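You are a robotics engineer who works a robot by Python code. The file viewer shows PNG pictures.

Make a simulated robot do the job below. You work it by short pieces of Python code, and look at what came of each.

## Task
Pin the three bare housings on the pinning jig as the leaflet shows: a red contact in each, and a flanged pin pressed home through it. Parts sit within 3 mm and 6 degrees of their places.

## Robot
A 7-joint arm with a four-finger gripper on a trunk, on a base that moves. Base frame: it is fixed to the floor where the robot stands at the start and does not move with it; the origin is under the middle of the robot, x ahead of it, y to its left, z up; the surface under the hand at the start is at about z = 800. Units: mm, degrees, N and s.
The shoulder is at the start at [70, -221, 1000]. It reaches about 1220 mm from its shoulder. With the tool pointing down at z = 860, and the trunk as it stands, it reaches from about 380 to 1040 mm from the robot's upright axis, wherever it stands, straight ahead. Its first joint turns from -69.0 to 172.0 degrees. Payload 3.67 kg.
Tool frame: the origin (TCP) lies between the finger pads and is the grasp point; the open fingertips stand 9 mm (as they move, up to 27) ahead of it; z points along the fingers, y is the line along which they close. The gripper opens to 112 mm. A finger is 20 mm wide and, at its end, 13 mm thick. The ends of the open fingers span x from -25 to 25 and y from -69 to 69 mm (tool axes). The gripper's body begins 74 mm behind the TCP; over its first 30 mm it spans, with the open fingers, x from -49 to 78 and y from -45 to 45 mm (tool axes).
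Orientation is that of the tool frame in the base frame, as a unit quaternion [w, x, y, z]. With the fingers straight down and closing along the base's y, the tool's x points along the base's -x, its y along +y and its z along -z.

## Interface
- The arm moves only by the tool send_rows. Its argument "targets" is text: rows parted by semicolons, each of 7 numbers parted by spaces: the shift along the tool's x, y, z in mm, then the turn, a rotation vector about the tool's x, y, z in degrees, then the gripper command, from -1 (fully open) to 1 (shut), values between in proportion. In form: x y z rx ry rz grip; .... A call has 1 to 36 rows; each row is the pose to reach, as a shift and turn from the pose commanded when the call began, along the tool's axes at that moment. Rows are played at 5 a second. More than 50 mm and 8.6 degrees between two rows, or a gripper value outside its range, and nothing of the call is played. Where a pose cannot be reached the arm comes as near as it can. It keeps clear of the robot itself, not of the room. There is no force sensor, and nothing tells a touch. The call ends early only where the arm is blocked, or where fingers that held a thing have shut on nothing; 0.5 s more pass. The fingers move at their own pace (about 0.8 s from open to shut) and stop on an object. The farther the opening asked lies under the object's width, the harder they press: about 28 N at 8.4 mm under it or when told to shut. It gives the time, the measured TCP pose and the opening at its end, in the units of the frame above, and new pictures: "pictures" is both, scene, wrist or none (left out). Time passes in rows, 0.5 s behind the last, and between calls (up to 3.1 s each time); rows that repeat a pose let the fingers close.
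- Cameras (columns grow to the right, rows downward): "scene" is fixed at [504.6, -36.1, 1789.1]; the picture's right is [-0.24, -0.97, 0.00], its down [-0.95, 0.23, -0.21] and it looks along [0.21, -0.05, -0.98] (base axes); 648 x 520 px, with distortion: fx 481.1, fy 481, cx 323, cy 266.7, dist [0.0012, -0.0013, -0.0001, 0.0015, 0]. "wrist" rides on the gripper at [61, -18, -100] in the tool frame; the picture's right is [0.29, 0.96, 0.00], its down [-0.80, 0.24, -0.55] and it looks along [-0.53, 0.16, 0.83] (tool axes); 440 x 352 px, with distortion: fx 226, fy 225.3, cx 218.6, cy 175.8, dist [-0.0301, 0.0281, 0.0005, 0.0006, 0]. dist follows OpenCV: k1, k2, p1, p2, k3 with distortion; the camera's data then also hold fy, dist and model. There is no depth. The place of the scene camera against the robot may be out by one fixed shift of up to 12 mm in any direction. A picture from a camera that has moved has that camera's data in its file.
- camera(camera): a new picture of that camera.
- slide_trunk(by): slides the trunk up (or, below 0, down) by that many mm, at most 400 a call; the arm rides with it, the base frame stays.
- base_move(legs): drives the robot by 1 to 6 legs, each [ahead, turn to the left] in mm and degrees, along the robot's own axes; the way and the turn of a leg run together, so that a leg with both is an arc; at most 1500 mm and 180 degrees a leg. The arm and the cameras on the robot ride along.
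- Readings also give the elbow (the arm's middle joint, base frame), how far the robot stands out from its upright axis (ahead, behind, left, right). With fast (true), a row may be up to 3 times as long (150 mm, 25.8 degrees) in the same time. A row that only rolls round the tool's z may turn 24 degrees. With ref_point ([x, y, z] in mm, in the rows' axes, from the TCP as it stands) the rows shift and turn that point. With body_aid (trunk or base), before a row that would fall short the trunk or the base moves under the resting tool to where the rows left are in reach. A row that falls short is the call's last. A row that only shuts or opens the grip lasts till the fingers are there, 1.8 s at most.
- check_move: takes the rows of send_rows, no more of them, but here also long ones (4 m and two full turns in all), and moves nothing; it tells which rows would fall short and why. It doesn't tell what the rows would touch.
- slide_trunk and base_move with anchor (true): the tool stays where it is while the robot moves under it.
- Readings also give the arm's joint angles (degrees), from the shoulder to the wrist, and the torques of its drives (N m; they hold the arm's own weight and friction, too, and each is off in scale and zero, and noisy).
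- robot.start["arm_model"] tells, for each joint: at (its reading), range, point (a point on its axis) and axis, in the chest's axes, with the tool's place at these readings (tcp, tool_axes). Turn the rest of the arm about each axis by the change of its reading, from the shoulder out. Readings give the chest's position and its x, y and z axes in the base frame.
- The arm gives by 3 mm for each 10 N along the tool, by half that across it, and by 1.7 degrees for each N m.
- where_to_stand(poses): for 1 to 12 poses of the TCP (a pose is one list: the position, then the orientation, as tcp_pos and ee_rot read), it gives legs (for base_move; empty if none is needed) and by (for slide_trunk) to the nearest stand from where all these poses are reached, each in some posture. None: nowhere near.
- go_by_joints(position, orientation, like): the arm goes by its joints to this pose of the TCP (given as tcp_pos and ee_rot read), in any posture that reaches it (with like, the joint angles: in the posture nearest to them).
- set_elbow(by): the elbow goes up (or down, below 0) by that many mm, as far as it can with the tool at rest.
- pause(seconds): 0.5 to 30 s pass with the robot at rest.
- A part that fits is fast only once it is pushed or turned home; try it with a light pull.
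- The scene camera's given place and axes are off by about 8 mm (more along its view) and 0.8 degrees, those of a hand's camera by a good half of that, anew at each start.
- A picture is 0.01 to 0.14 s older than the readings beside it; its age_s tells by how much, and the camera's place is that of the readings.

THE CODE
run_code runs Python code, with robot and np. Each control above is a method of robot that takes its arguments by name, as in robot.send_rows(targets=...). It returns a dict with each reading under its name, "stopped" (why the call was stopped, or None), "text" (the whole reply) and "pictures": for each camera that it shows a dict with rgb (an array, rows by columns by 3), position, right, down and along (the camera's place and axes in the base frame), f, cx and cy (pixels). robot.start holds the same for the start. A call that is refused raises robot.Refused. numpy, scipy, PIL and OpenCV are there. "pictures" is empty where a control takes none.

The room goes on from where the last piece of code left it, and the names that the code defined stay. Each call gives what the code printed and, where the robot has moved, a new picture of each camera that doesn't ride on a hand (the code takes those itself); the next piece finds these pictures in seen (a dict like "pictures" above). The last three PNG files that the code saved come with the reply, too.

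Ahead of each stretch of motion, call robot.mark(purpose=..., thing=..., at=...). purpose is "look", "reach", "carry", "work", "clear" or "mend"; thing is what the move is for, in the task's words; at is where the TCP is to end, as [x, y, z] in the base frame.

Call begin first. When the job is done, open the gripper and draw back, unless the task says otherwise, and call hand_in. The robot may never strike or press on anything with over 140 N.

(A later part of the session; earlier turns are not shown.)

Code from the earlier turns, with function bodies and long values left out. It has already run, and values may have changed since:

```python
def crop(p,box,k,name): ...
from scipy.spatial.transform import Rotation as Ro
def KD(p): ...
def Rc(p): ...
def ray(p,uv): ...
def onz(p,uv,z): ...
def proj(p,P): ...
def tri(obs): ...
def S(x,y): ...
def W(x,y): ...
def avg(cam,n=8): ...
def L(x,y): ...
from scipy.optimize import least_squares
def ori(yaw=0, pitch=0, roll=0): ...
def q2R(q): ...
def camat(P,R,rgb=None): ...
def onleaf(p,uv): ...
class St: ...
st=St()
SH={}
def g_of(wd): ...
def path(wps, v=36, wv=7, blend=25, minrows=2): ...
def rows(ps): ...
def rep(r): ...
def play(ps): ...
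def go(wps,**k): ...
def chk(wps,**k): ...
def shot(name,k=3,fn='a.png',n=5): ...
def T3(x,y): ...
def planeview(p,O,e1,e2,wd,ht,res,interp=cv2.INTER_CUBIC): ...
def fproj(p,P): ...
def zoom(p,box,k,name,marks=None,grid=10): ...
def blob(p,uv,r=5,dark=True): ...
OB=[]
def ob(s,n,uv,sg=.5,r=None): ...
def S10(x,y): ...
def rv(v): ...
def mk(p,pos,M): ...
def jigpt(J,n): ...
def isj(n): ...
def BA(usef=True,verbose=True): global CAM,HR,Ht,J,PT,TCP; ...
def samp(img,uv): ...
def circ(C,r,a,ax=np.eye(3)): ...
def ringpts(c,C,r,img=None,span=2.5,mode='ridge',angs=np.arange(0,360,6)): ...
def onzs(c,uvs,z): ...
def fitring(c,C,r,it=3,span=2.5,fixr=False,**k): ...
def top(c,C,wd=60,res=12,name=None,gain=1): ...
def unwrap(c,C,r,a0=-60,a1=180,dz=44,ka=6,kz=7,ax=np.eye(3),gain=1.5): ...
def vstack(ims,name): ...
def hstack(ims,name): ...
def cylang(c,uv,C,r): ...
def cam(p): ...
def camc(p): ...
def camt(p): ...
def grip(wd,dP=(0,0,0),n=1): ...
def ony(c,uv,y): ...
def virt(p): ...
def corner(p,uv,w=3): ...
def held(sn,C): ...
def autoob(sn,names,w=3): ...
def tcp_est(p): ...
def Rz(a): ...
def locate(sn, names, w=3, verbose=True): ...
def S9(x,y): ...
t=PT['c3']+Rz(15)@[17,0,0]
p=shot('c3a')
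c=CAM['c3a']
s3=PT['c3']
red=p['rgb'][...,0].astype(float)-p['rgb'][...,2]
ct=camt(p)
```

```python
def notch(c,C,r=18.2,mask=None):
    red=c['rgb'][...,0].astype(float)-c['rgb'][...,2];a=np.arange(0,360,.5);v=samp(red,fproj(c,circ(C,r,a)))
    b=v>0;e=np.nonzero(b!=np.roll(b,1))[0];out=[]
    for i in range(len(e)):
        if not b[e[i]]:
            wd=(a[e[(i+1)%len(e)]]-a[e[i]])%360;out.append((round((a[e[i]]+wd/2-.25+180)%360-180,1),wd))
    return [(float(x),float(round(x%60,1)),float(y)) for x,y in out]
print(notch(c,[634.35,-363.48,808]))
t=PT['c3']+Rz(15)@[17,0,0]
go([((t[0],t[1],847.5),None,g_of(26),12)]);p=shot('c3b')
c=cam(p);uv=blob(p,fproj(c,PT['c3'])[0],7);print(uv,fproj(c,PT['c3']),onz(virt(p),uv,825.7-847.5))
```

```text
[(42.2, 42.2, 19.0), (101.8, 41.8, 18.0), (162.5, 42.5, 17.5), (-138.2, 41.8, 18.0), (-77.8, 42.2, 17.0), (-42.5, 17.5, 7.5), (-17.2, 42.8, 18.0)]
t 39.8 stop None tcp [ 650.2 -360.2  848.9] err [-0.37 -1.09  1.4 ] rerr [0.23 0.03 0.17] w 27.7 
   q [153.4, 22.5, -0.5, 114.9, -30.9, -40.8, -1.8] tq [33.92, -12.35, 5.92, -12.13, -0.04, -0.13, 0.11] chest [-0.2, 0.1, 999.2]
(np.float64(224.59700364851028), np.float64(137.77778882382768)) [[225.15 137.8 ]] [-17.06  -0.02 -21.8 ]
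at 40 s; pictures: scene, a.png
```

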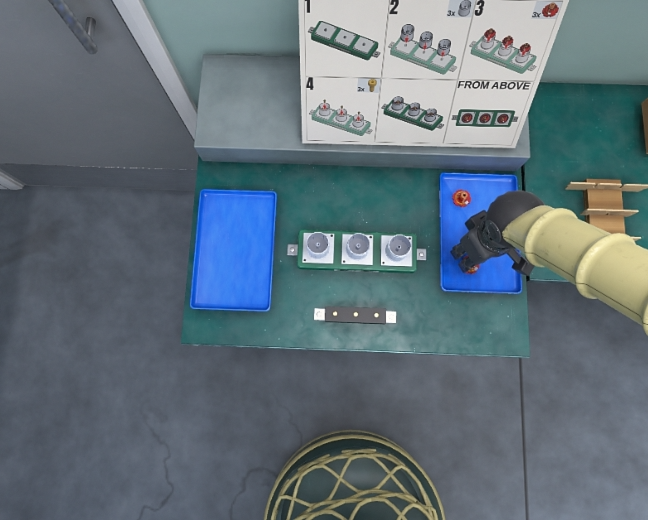

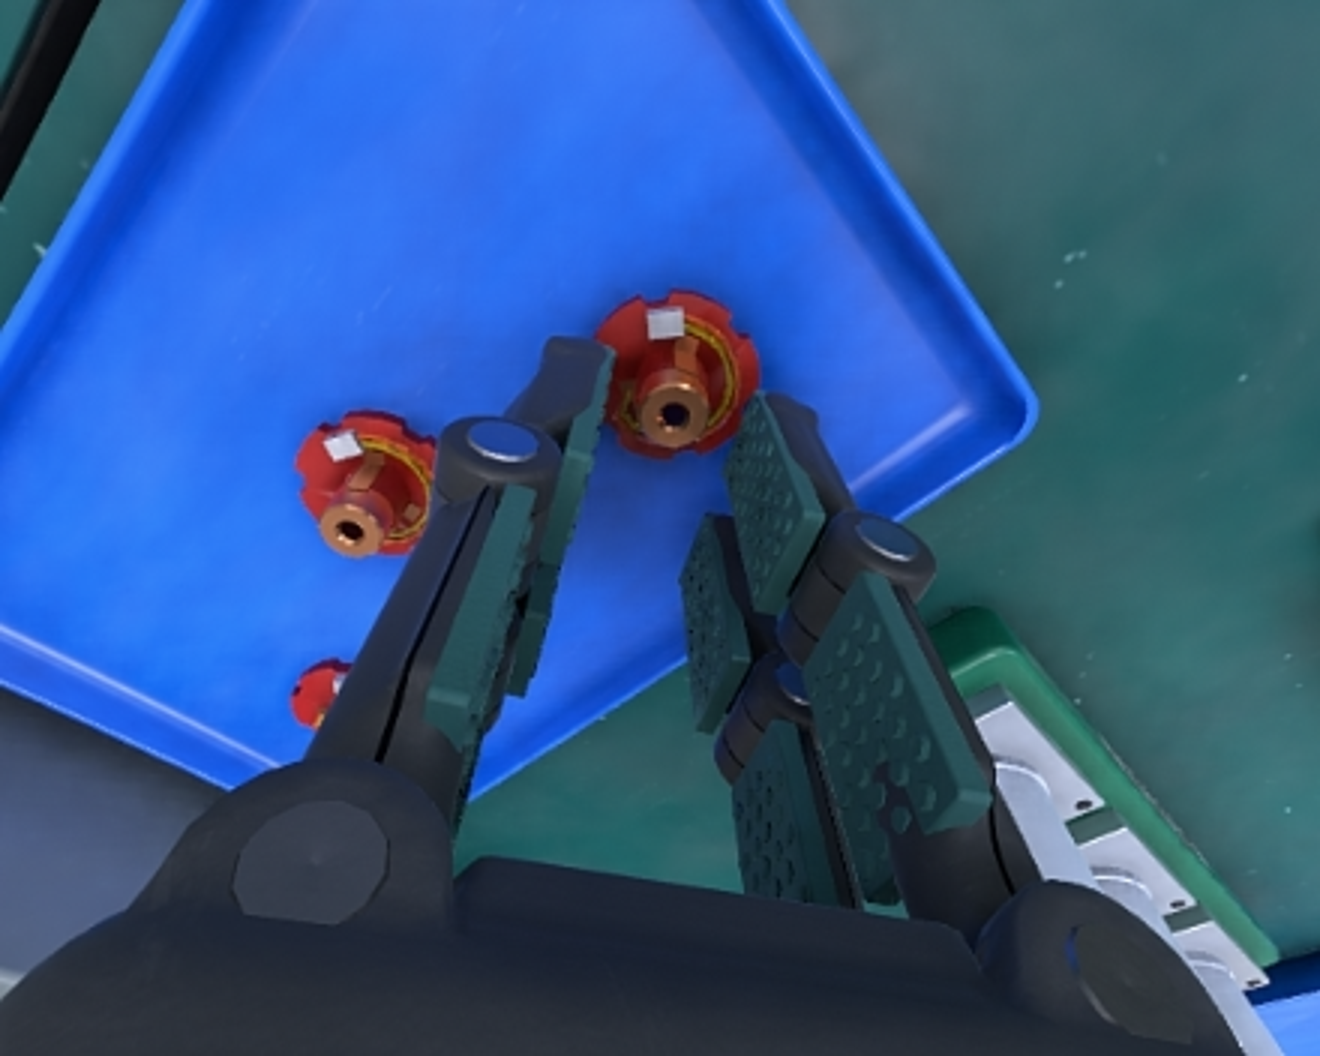

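```python
ob('c3b','c3',uv,.25);ob('c3b','c2',T3(351,530),.25,6);ob('c3b','a3',T3(1083,804),.4,3.2);ob('c3b','a2',T3(1178,904),.4,2.8);ob('c3b','FR3',T3(1010,701),.6)
BA(verbose=False);print(PT['c3'],PT['c2'],TCP['c3b'][0])
grip(6);p=shot('c3c',fn=None)
hstack([zoom(SH['c3b'],(185,85,265,175),9,None),zoom(p,(185,85,265,175),9,None)],'a.png')
```

```text
moved c3b a2 [0.29 1.3 ]
rms 0.6201544892435914 HE [ 7.54 -1.35 -0.07 -0.36 -0.07  0.15] sd [0.36 0.22 0.81 0.06 0.11 0.05] 
scene [ -2.95   3.63 -29.89   0.4    0.18   0.23] 
J [ 715.51 -148.42  -15.77  826.86   78.07   26.02   30.67    4.88] [0.32 0.19 0.06 0.83 0.09 0.04 0.05 0.52] fing [55.96  8.34  0.12]
[ 634.17 -363.55  825.57] [ 694.58 -408.96  824.73] [ 650.48 -359.14  847.74]
t 40.6 stop None tcp [ 650.4 -360.6  848.4] err [-0.17 -1.49  0.9 ] rerr [0.23 0.03 0.17] w 14.6 
   q [153.3, 22.6, -0.5, 114.9, -30.9, -40.8, -1.8] tq [34.28, -12.83, 6.68, -10.91, 0.0, -0.15, 0.17] chest [0.0, 0.1, 999.2]
at 41 s; pictures: scene, a.png
```

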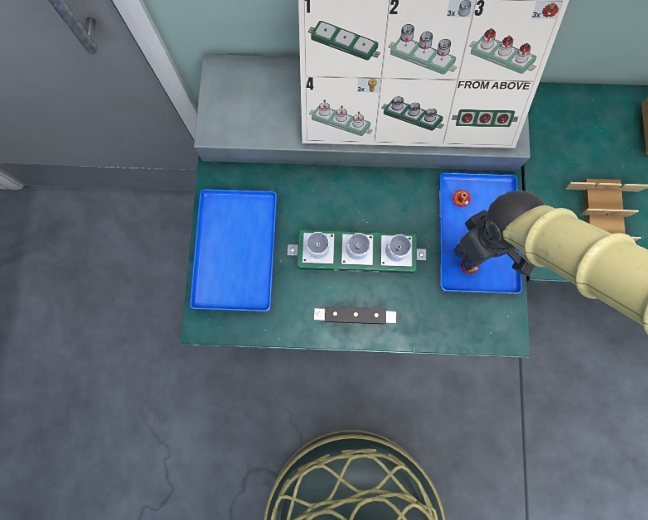

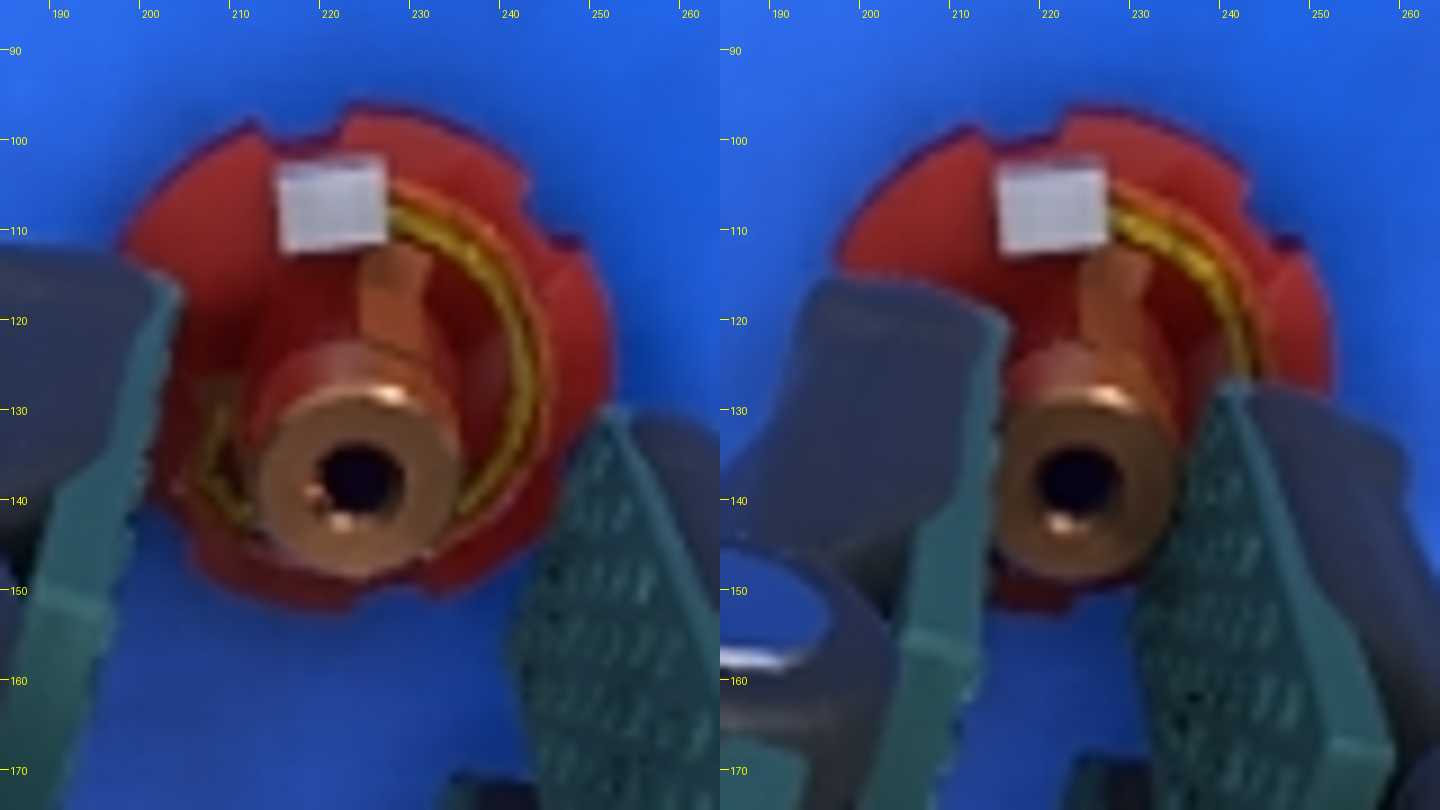

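```python
p=shot('c3c',fn=None)
t=jigpt(J,'o3')+Rz(-13)@[17,0,0]
robot.mark(purpose='carry',thing='red contact',at=[t[0],t[1],898])
go([((st.P[0],st.P[1],880),None,None,14),((st.P[0]+12,st.P[1]+30,930),None,None,26),((t[0],t[1],930),ori(-13),None,26),((t[0],t[1],921),None,None,10)]);p=shot('c3d')
hstack([zoom(SH['c3c'],(185,85,265,175),9,None),zoom(p,(185,85,265,175),9,None)],'b.png')
```

```text
t 43.5 stop None tcp [ 712.3 -228.6  921.8] err [ 1.44 -1.23  0.8 ] rerr [ 0.23 -0.03  0.14] w 14.6 
   q [152.8, 8.0, 5.8, 106.6, -13.1, -47.4, 23.4] tq [37.39, -2.22, 3.22, -13.49, -0.06, -0.19, 0.12] chest [-0.1, 0.4, 999.8]
at 43 s; pictures: scene, a.png, b.png
```

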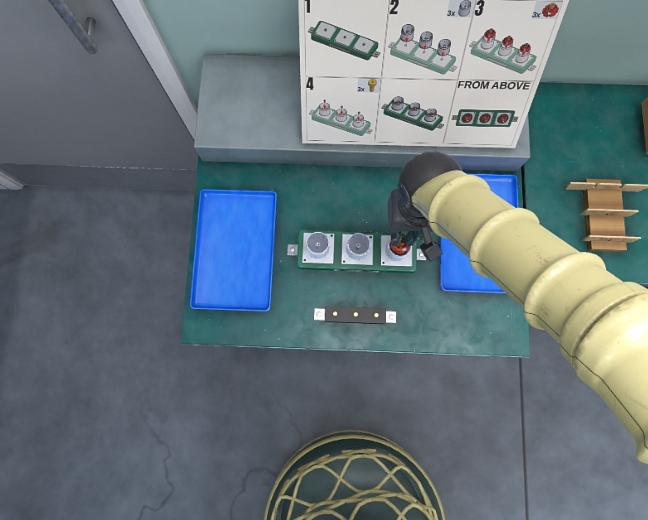

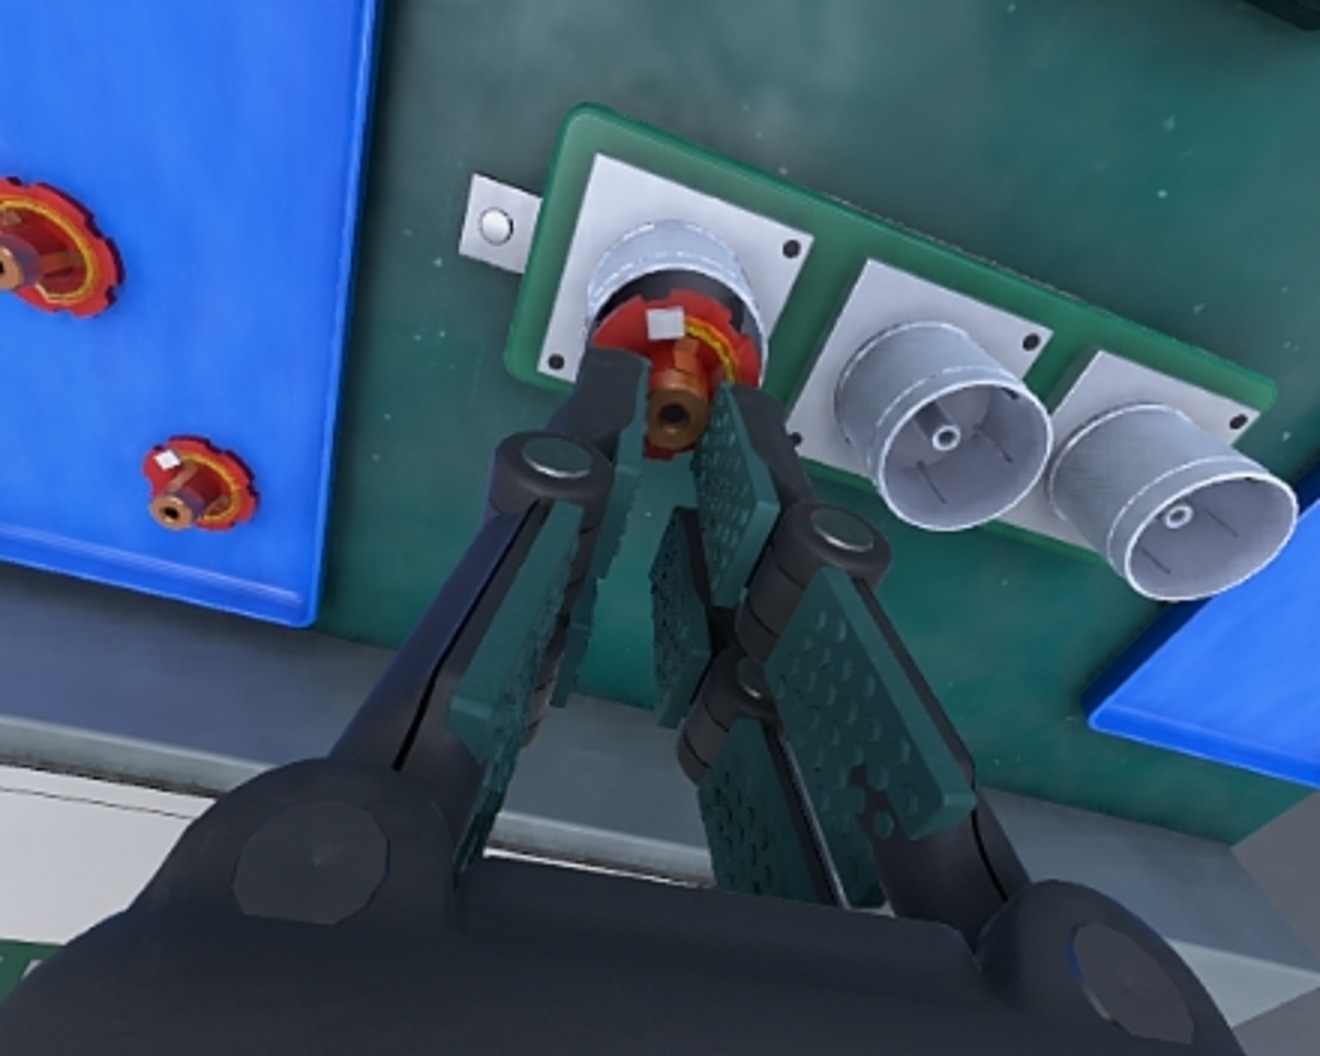

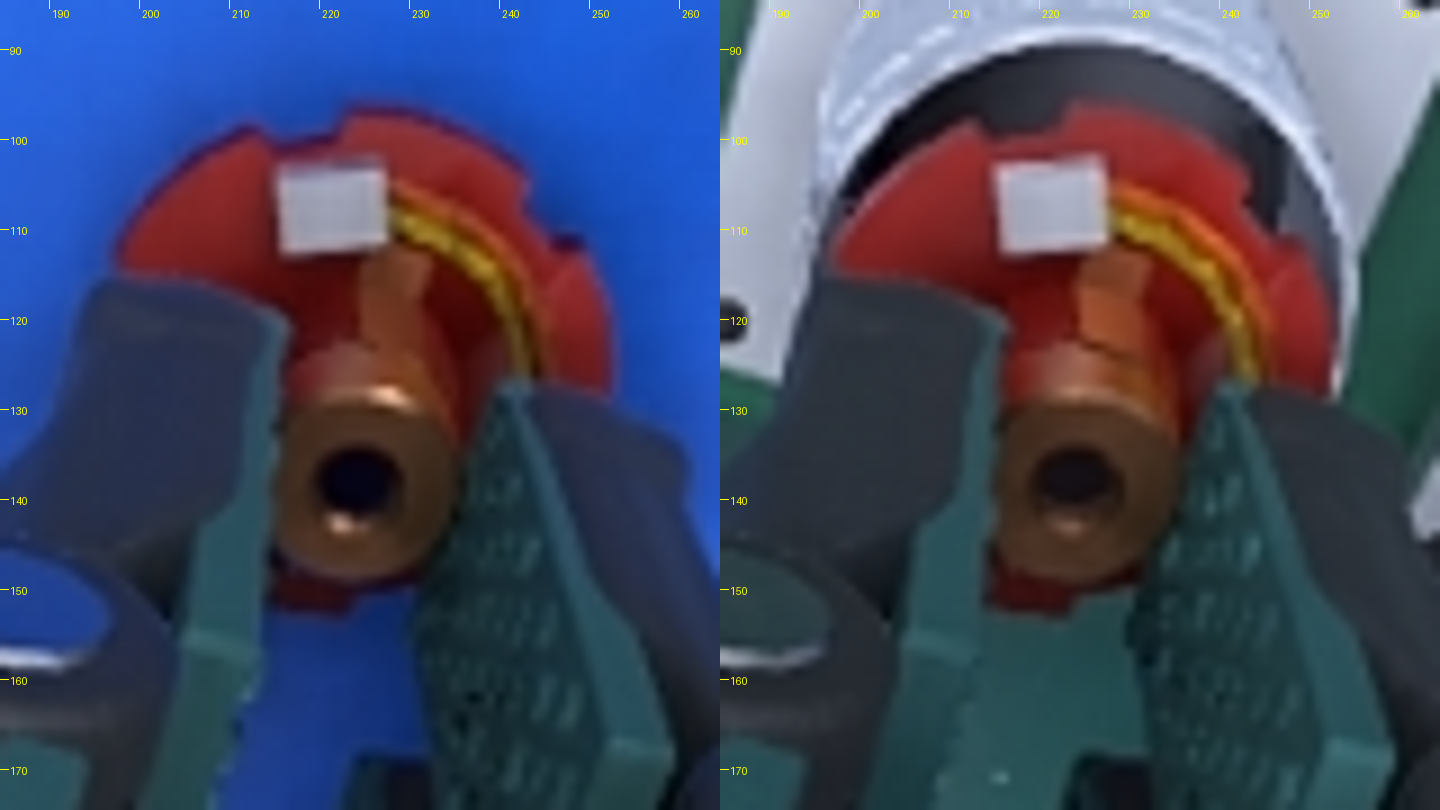

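```python
autoob('c3d',['FR3','FL3','a3','b3','BR3','FR2','FL2','a2','FR1','a1','FL1']);ob('c3d','boltR',T3(494,225),.4);ob('c3d','c1',T3(170,514),.3,4)
BA(verbose=False);c=CAM['c3d'];print(TCP['c3d'][0]-st.P,PT['c1'])
RIM={}
RIM[3]=fitring(c,jigpt(J,'o3')+[0,0,43.1],21,span=1.5,fixr=True,angs=np.arange(95,265,4))[0]
for k in(2,1): 
    f=fitring(c,jigpt(J,'o%d'%k)+[0,0,43.1],21,span=1.5);RIM[k]=f[0];print(f[1:3])
for k in RIM: print(k,RIM[k],RIM[k]-jigpt(J,'o%d'%k))
print(fitring(CAM['h3f'],jigpt(J,'o3')+[0,0,43.1],21)[:3])
v=virt(p);uv=blob(p,(224.3,138),7);Cs=onz(v,uv,-22.2);print(Cs,notch(virt(SH['c3c']),Cs+[0,0,-17.3]),notch(v,Cs+[0,0,-17.3]))
d=RIM[3]-held('c3d',Cs+[0,0,-24]);print(d)
vstack([unwrap(c,RIM[k],19.5,-60,180,gain=1.2) for k in(2,1)],'a.png')
```

```text
FR3 [0.  0.1] FL3 [-0.6 -0.3] a3 [-0.4 -0.1] b3 [-0.3 -0.2] BR3 [ 1.6 -0.9] FR2 [-0.7 -0.6] FL2 [-1.  -0.3] a2 [-0.8 -0.2] FR1 [-0.9 -0.9] a1 [-1.2 -0.4] FL1 [-1.5 -0.3] 
rms 0.6503425455024201 HE [ 7.5  -1.39 -0.13 -0.37 -0.04  0.15] sd [0.36 0.21 0.81 0.06 0.11 0.05] 
scene [ -2.49   3.67 -29.82   0.4    0.21   0.22] 
J [ 715.46 -148.43  -15.77  826.85   78.04   26.02   30.66    4.9 ] [0.32 0.19 0.06 0.83 0.09 0.04 0.05 0.52] fing [55.97  8.33  0.11]
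[ 0.34 -0.43  0.91] [ 774.7  -389.21  825.12]
(np.float64(20.962649669495313), np.float64(0.07486991893553707))
(np.float64(20.876297312464658), np.float64(0.07583168533606965))
3 [ 694.34 -223.39  869.95] [ 0.09  0.14 43.1 ]
2 [ 715.91 -147.64  869.95] [ 0.45  0.79 43.1 ]
1 [736.54 -71.93 869.95] [-0.13  1.39 43.1 ]
(array([ 694.27, -223.3 ,  869.95]), np.float64(20.984655457818732), np.float64(0.06924953882350415))
[-16.68  -0.2  -22.2 ] [(59.5, 59.5, 88.5), (148.0, 28.0, 16.5), (-153.2, 26.8, 17.0), (-51.2, 8.8, 101.0)] [(59.8, 59.8, 83.0), (148.5, 28.5, 6.5), (-50.8, 9.2, 96.0)]
[-0.57  0.76 -5.76]
at 43 s; pictures: a.png
```

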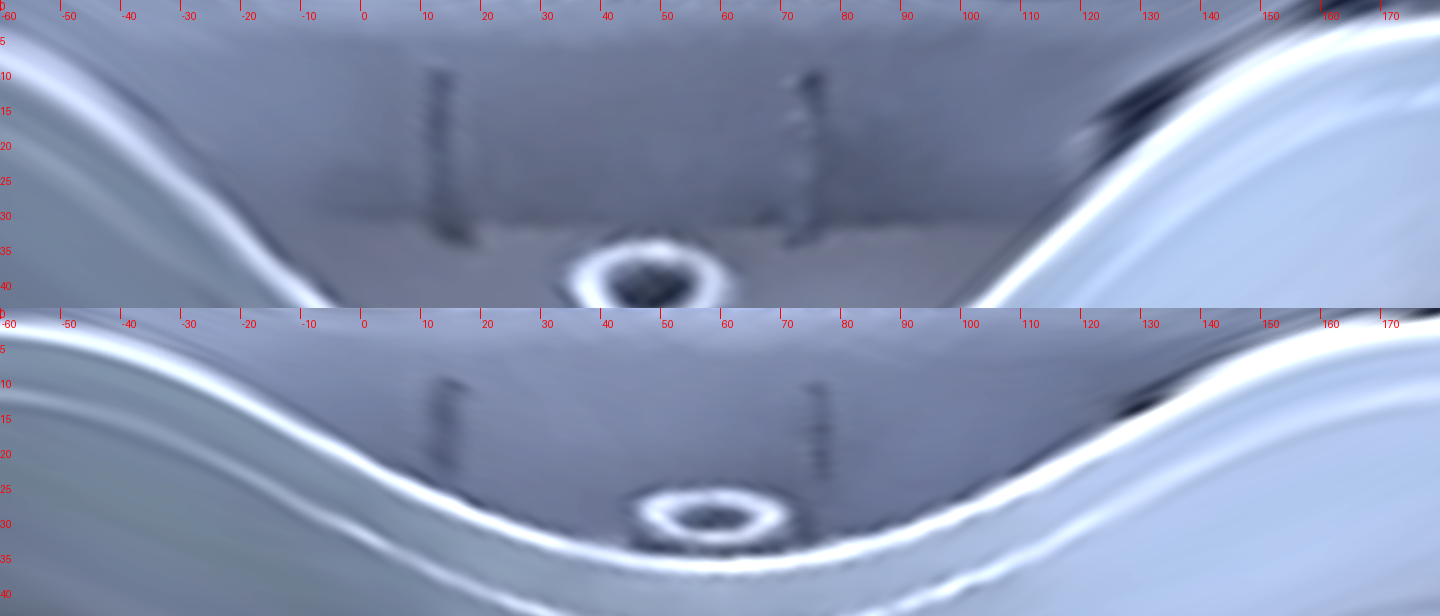

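```python
P=st.P+[-.5,.65,0]
go([((P[0],P[1],918),None,None,5),((P[0],P[1],897.3),None,None,6)]);p=shot('c3e')
c=locate('c3e',['FR3','FL3','a3','b3','FR2','FL2','a2','FR1','a1','FL1'])
hstack([zoom(SH['c3d'],(185,80,265,170),9,None),zoom(p,(185,80,265,170),9,None)],'b.png')
```

```text
t 44.8 stop None tcp [ 710.  -226.1  897.2] err [-0.36  0.62 -0.1 ] rerr [ 0.23 -0.03  0.26] w 14.6 
   q [151.1, 7.8, 5.6, 107.4, -13.2, -44.8, 23.5] tq [36.4, -2.98, 2.27, -11.93, -0.04, -0.36, 0.02] chest [-0.1, 0.3, 999.9]
FR3 [ 0.8 -0.2] FL3 [ 0.2 -0.4] a3 [ 0.3 -0.2] b3 [ 0.3 -0.1] FR2 [ 0.2 -0.7] FL2 [-0.2 -0.5] a2 [ 0.2 -0.3] FR1 [-0.4 -1.1] a1 [-0.  -0.5] Traceback (most recent call last):
  File "code34", line 4, in <module>
    c=locate('c3e',['FR3','FL3','a3','b3','FR2','FL2','a2','FR1','a1','FL1'])
  File "code27", line 7, in locate
    if names: autoob(sn,names,w)
              ~~~~~~^^^^^^^^^^^^
  File "code19", line 7, in autoob
    else: u2=corner(p,uv,w);sg=.4
             ~~~~~~^^^^^^^^
  File "code17", line 3, in corner
    g=cv2.cvtColor(p['rgb'],cv2.COLOR_RGB2GRAY);c=np.float32([[uv]]);cv2.cornerSubPix(g,c,(w,w),(-1,-1),(3,40,.001));return c[0,0]
                                                                     ~~~~~~~~~~~~~~~~^^^^^^^^^^^^^^^^^^^^^^^^^^^^^^^
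cv2.error: OpenCV(4.12.0) /io/opencv/modules/imgproc/src/cornersubpix.cpp:99: error: (-215:Assertion failed) Rect(0, 0, src.cols, src.rows).contains(cT) in function 'cornerSubPix'
at 45 s; pictures: scene, a.png
```

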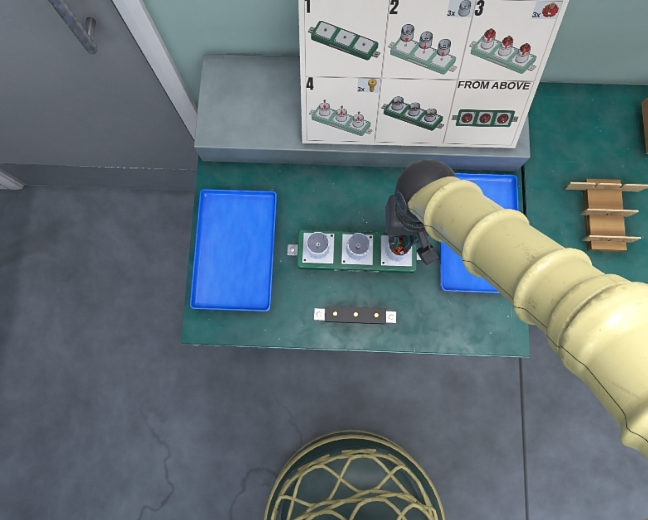

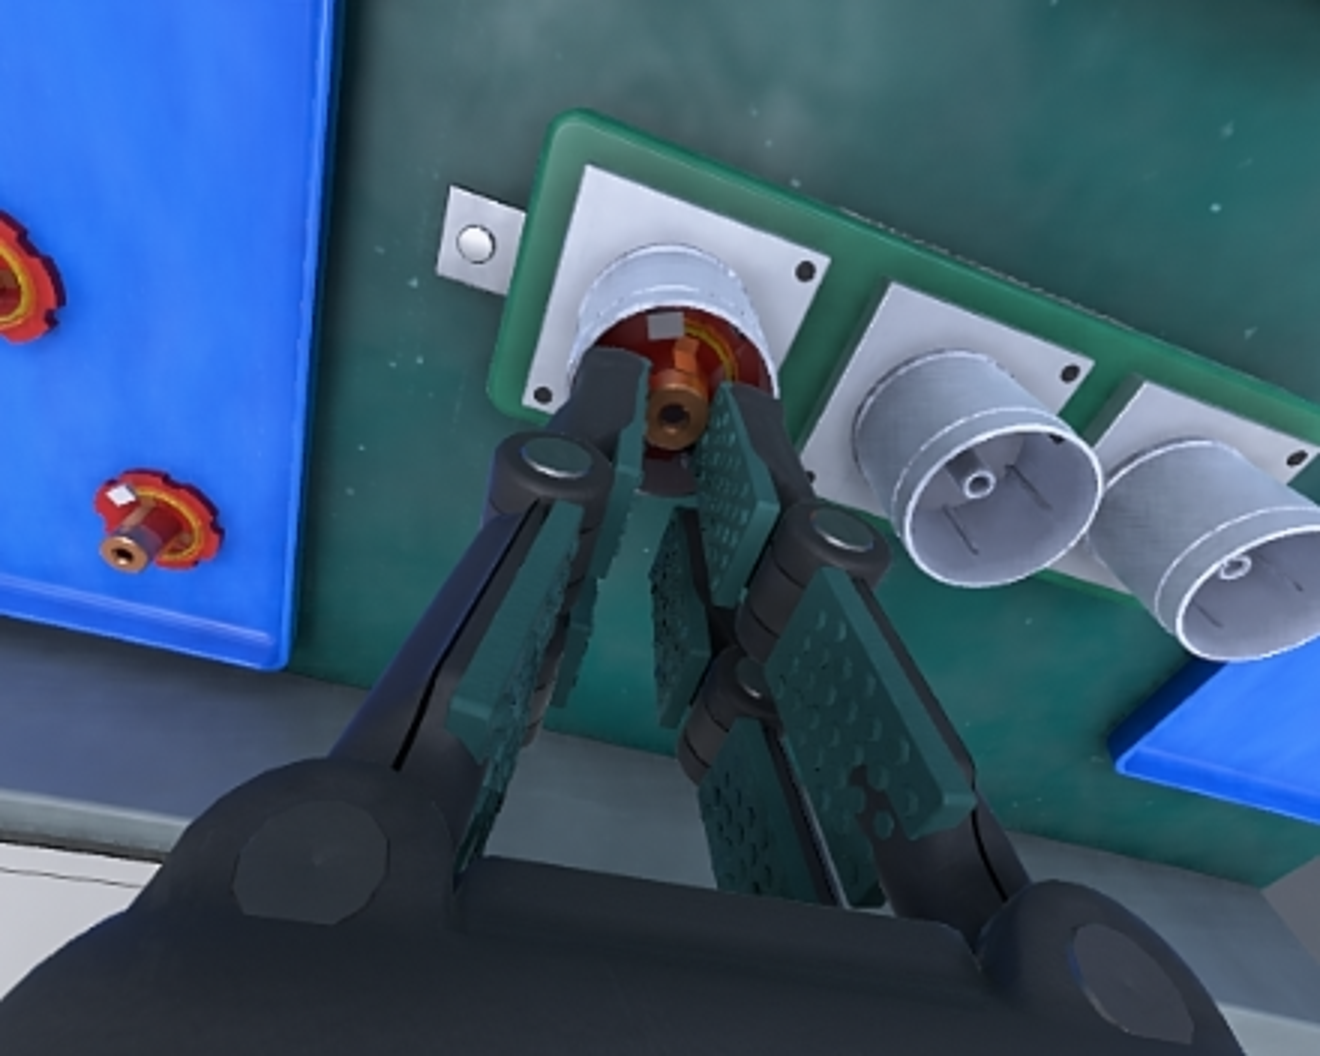

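```python
def autoob(sn,names,w=3):
    p=SH[sn];c=cam(p)
    for n in names:
        X=jigpt(J,n) if isj(n) else PT[n];uv=fproj(c,X)[0];sc_=226/np.linalg.norm(X-c['position'])
        if not(8<uv[0]<431 and 8<uv[1]<343): continue
        try:
            if n[:-1] in('a','b'): u2=np.array(blob(p,uv,3.4*sc_));sg=.25
            else: u2=corner(p,uv,w);sg=.4
        except Exception: continue
        print(n,np.round(u2-uv,1),end=' ')
        if np.hypot(*(u2-uv))<3.5: OB.append((sn,n,np.array(u2,float),sg))
    print()
c=locate('c3e',[])
grip(24);p=shot('c3f')
c=locate('c3f',['FR3','FL3','a3','FR2','FL2','a2','FR1'])
hstack([zoom(SH['c3e'],(185,80,265,170),9,None),zoom(p,(185,80,265,170),9,None)],'b.png')
```

```text
c3e tcp [ 710.65 -227.04  897.88] vs cmd [ 0.29 -0.32  0.58] [0.13 0.   0.05] rms 0.59
t 45.5 stop None tcp [ 710.1 -226.2  900. ] err [-0.26  0.52  2.7 ] rerr [0.01 0.11 0.03] w 23.3 
   q [151.1, 7.6, 5.6, 107.4, -13.2, -45.1, 23.5] tq [34.11, -2.6, 2.18, -12.0, 0.0, -0.04, 0.04] chest [-0.4, 0.2, 999.8]
FR3 [0.6 0.5] FL3 [-0.3 -0. ] a3 [-0.   0.2] FR2 [-0.2 -0.3] FL2 [-0.8 -0.2] a2 [-0.7  0.2] FR1 [-1.2 -0.5] 
c3f tcp [ 710.1  -226.72  899.18] vs cmd [-0.25 -0.    1.88] [0.04 0.05 0.02] rms 0.58
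at 46 s; pictures: scene, a.png, b.png
```

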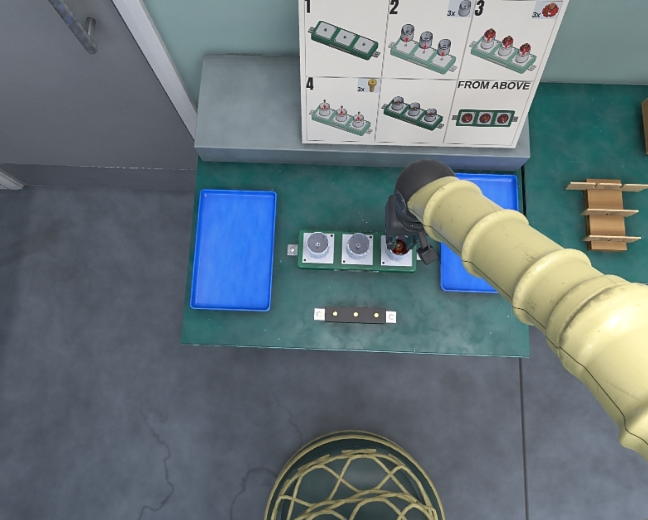

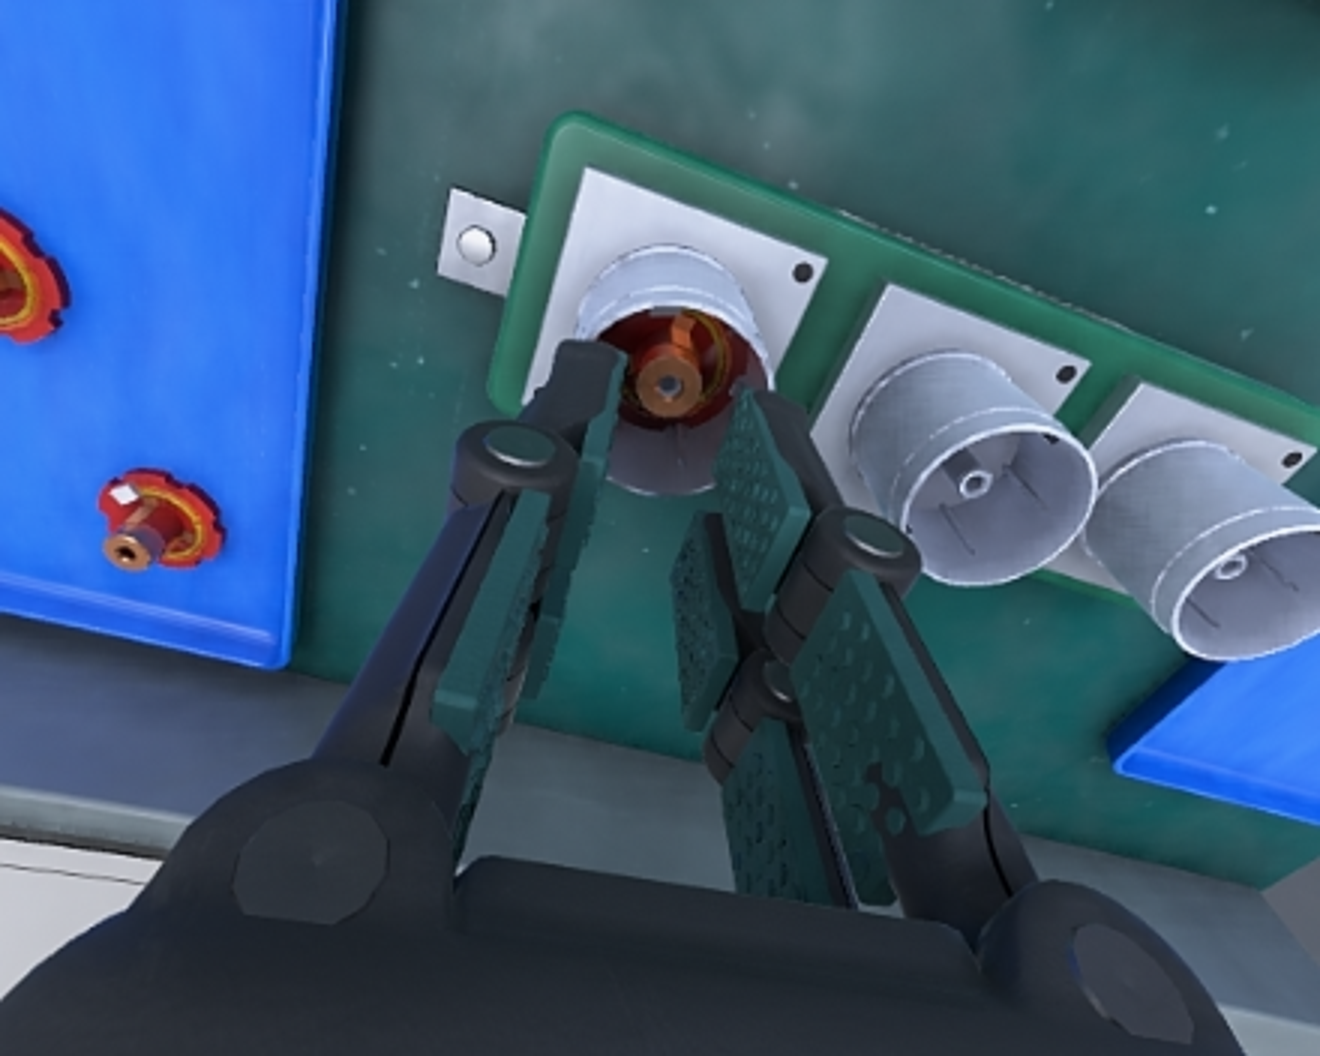

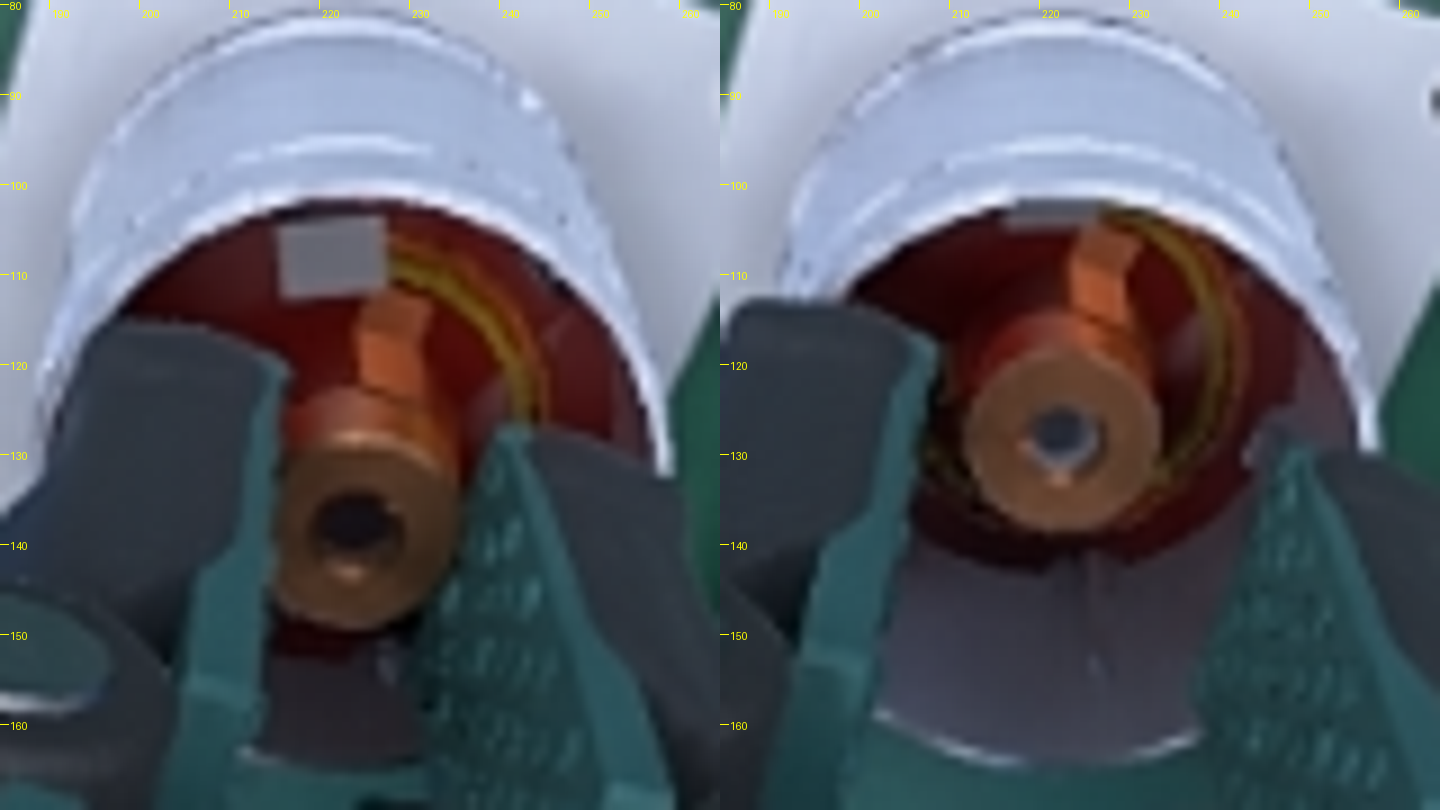

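```python
def onaxis(c,uv,C):
    d=ray(c,uv);o=c['position'];t=((np.array(C[:2])-o[:2])@d[:2])/(d[:2]@d[:2]);return o+t*d
f=fitring(c,jigpt(J,'o3')+[0,0,43.1],21,span=1.5,angs=np.r_[np.arange(100,235,4),np.arange(-35,30,4)]);print(f[:3])
print(onaxis(c,(222.3,128.4),f[0]))
robot.mark(purpose='clear',thing='red contact',at=[st.P[0],st.P[1],925])
t=PT['c2']+Rz(24)@[17,0,0]
robot.mark(purpose='reach',thing='red contact',at=[t[0],t[1],849])
go([((st.P[0],st.P[1],924),None,None,14),((t[0],t[1]+50,920),ori(24),g_of(28),30),((t[0],t[1],876),None,None,20)]);p=shot('c2a')
```

```text
(array([ 695.07, -223.84,  869.95]), np.float64(20.972374400932676), np.float64(0.07060157393846467))
[ 695.06 -223.75  859.07]
t 49.1 stop None tcp [ 711.4 -402.7  875.1] err [ 1.4  -0.65 -0.9 ] rerr [-0.2  -0.16 -0.1 ] w 26.5 
   q [150.6, 27.1, 2.4, 104.2, -33.3, -49.3, -12.7] tq [37.1, -15.81, 7.57, -12.48, 0.05, -0.25, 0.19] chest [0.0, 0.1, 999.5]
at 49 s; pictures: scene, a.png
```

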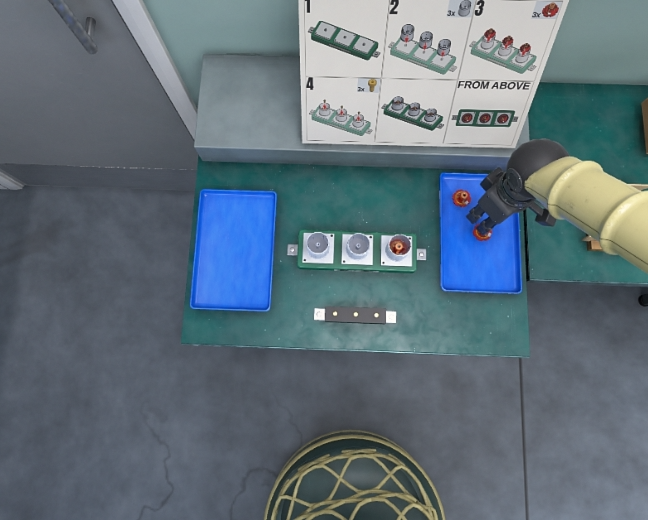

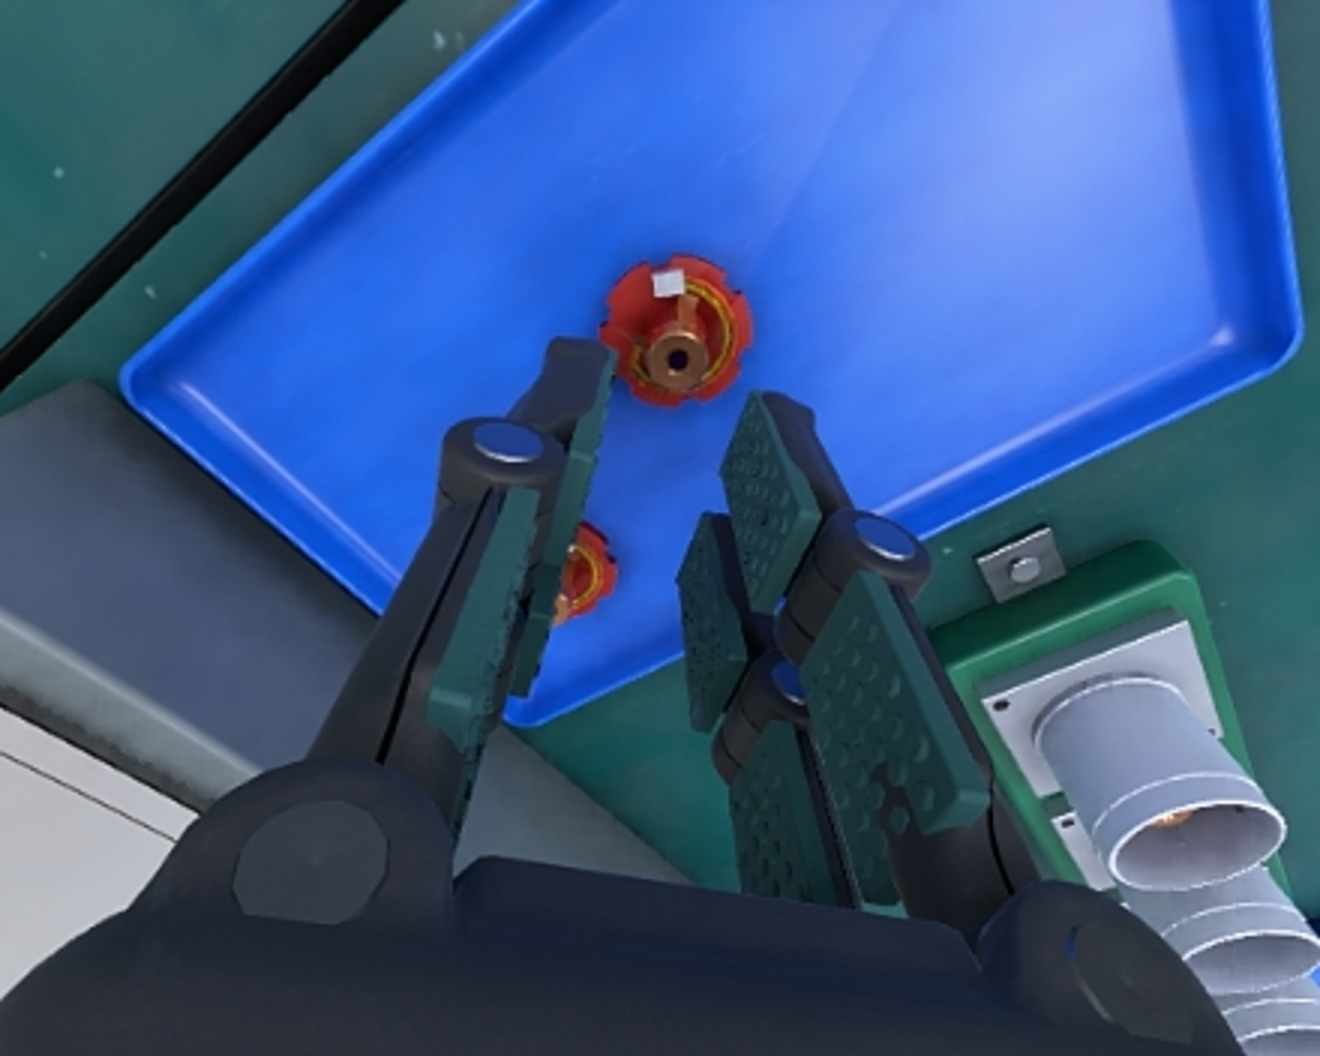

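```python
ob('c2a','c2',T3(678,360),.25,5.5);ob('c2a','boltR',T3(1024,571),.5);autoob('c2a',['b3','FR3','BR3','b2'])
BA(verbose=False);c=CAM['c2a'];print(PT['c2'],TCP['c2a'][0]-st.P)
s=onz(c,blob(p,T3(678,360),5.5),825.2);print(s,notch(c,s+[0,0,-17.4]))
t=s+Rz(24)@[17,0,0]-.7*(TCP['c2a'][0]-st.P)
go([((t[0],t[1],848),None,None,12)]);p=shot('c2b',fn=None)
uv=blob(p,(224.5,137.5),7);Cs=onz(virt(p),uv,-22.8);print(Cs)
if abs(Cs[1])<1.2 and abs(Cs[0]+17)<2:
    grip(6);p=shot('c2c',fn=None)
hstack([zoom(SH['c2b'],(185,85,265,175),9,None),zoom(p,(185,85,265,175),9,None)],'a.png')
uv=blob(p,(224.5,137.5),7);Cs=onz(virt(p),uv,-22.8);print(Cs,notch(virt(p),Cs+[0,0,-17.3]))
```

```text
b3 [1.4 0.3] FR3 [ 1.5 -0.8] BR3 [ 1.  -0.3] b2 [1.4 0.3] 
rms 0.6529683512039054 HE [ 7.27 -1.41 -0.29 -0.4   0.08  0.18] sd [0.34 0.2  0.81 0.06 0.1  0.05] 
scene [ -1.95   3.71 -29.89   0.4    0.25   0.19] 
J [ 715.34 -148.39  -15.79  826.91   77.97   26.     30.65    4.92] [0.31 0.18 0.05 0.83 0.08 0.04 0.04 0.52] fing [55.98  8.3   0.12]
[ 694.02 -409.    824.94] [ 1.19 -0.42 -0.79]
[ 693.91 -409.12  825.2 ] [(52.8, 52.8, 18.0), (112.5, 52.5, 18.5), (173.8, 53.8, 17.0), (-127.0, 53.0, 17.5), (-66.2, 53.8, 17.0), (-29.8, 30.2, 24.0), (-6.8, 53.2, 17.0)]
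t 50.5 stop None tcp [ 709.4 -401.9  849.9] err [0.79 0.01 1.9 ] rerr [-0.2  -0.16 -0.1 ] w 26.5 
   q [148.8, 26.9, 1.9, 105.1, -33.9, -46.6, -12.3] tq [37.31, -14.08, 8.13, -12.55, -0.02, -0.12, 0.12] chest [-0.1, 0.1, 999.5]
[-16.72  -0.57 -22.8 ]
t 51.3 stop None tcp [ 709.6 -402.4  849.5] err [ 0.99 -0.49  1.5 ] rerr [-0.09 -0.14 -0.1 ] w 14.4 
   q [148.7, 27.0, 1.9, 105.0, -33.9, -46.6, -12.3] tq [37.99, -15.15, 7.4, -11.65, 0.04, -0.09, 0.11] chest [0.0, 0.1, 999.5]
[-16.45  -0.08 -22.8 ] [(61.2, 1.2, 85.0), (151.0, 31.0, 16.5), (-151.0, 29.0, 16.5), (-49.5, 10.5, 101.5)]
at 51 s; pictures: scene, a.png
```

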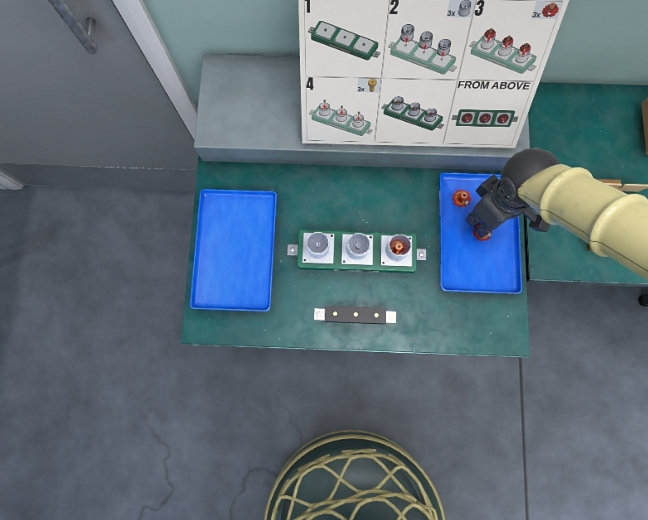

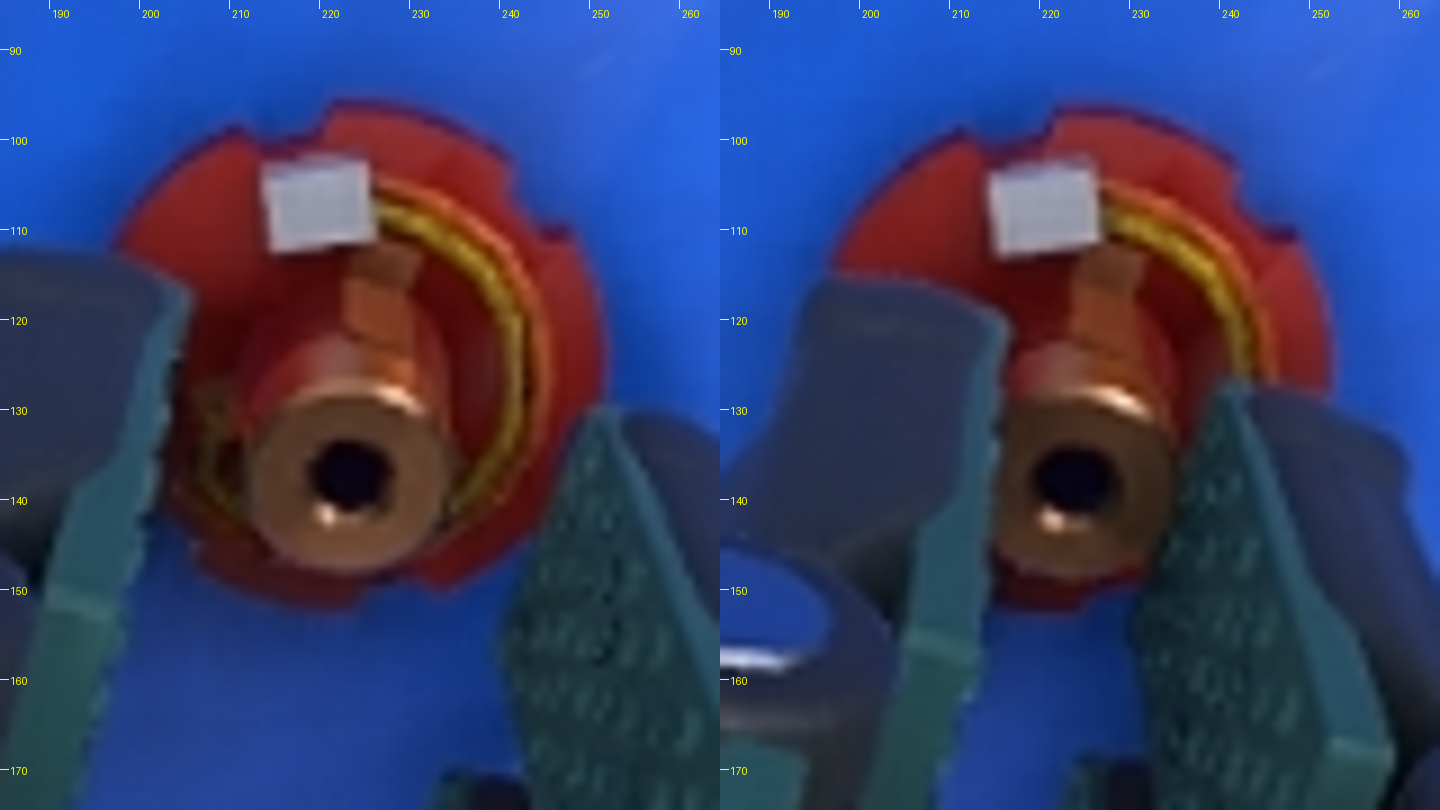

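```python
yaw=14.2-29.7
t=RIM[2]-Rz(yaw)@[Cs[0],Cs[1],0]+[-.4,.2,0]
robot.mark(purpose='carry',thing='red contact',at=[t[0],t[1],899])
go([((st.P[0],st.P[1],880),None,None,14),((st.P[0]+3,st.P[1]+40,935),None,None,28),((t[0],t[1],933),ori(yaw),None,30),((t[0],t[1],921),None,None,10)]);p=shot('c2d')
c=locate('c2d',['FR3','FL3','a3','b2','FR2','FL2','a2','FR1','a1','FL1'])
def c_off(sn,k,zs):
    p=SH[sn];c=CAM[sn]
    R_=fitring(c,jigpt(J,'o%d'%k)+[0,0,43.1],21,span=1.5,fixr=True,angs=np.arange(95,265,4))[0]
    uv=blob(p,(224.3,138),7);Cs=onz(virt(p),uv,zs);d=R_-held(sn,Cs+[0,0,-24]);print('rim',R_,R_-jigpt(J,'o%d'%k),'Cs',Cs,'d',d);return d
d=c_off('c2d',2,-22.8)
hstack([zoom(SH['c2c'],(185,80,265,170),9,None),zoom(p,(185,80,265,170),9,None)],'b.png')
```

```text
t 54.7 stop None tcp [ 730.9 -151.1  922.5] err [-0.48  0.65  1.5 ] rerr [-0.08  0.24 -0.13] w 14.4 
   q [150.5, 2.3, 9.9, 102.9, -9.2, -48.8, 29.3] tq [39.92, 2.41, 2.24, -14.58, 0.16, -0.06, 0.15] chest [0.0, 0.2, 999.6]
FR3 [1.3 1.4] FL3 [-0.   0.7] a3 [0.1 0.7] b2 [0.  0.4] FR2 [0.4 0.6] FL2 [-0.2  0.5] a2 [0.  0.4] FR1 [-0.   0.2] a1 [0.  0.2] FL1 [0.  0.2] 
c2d tcp [ 731.05 -151.62  921.87] vs cmd [-0.33  0.13  0.87] [-0.08  0.12 -0.15] rms 0.52
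rim [ 715.64 -148.22  870.01] [ 0.31  0.17 43.1 ] Cs [-16.53  -0.2  -22.8 ] d [ 0.66 -0.8  -5.08]
at 55 s; pictures: scene, a.png, b.png
```

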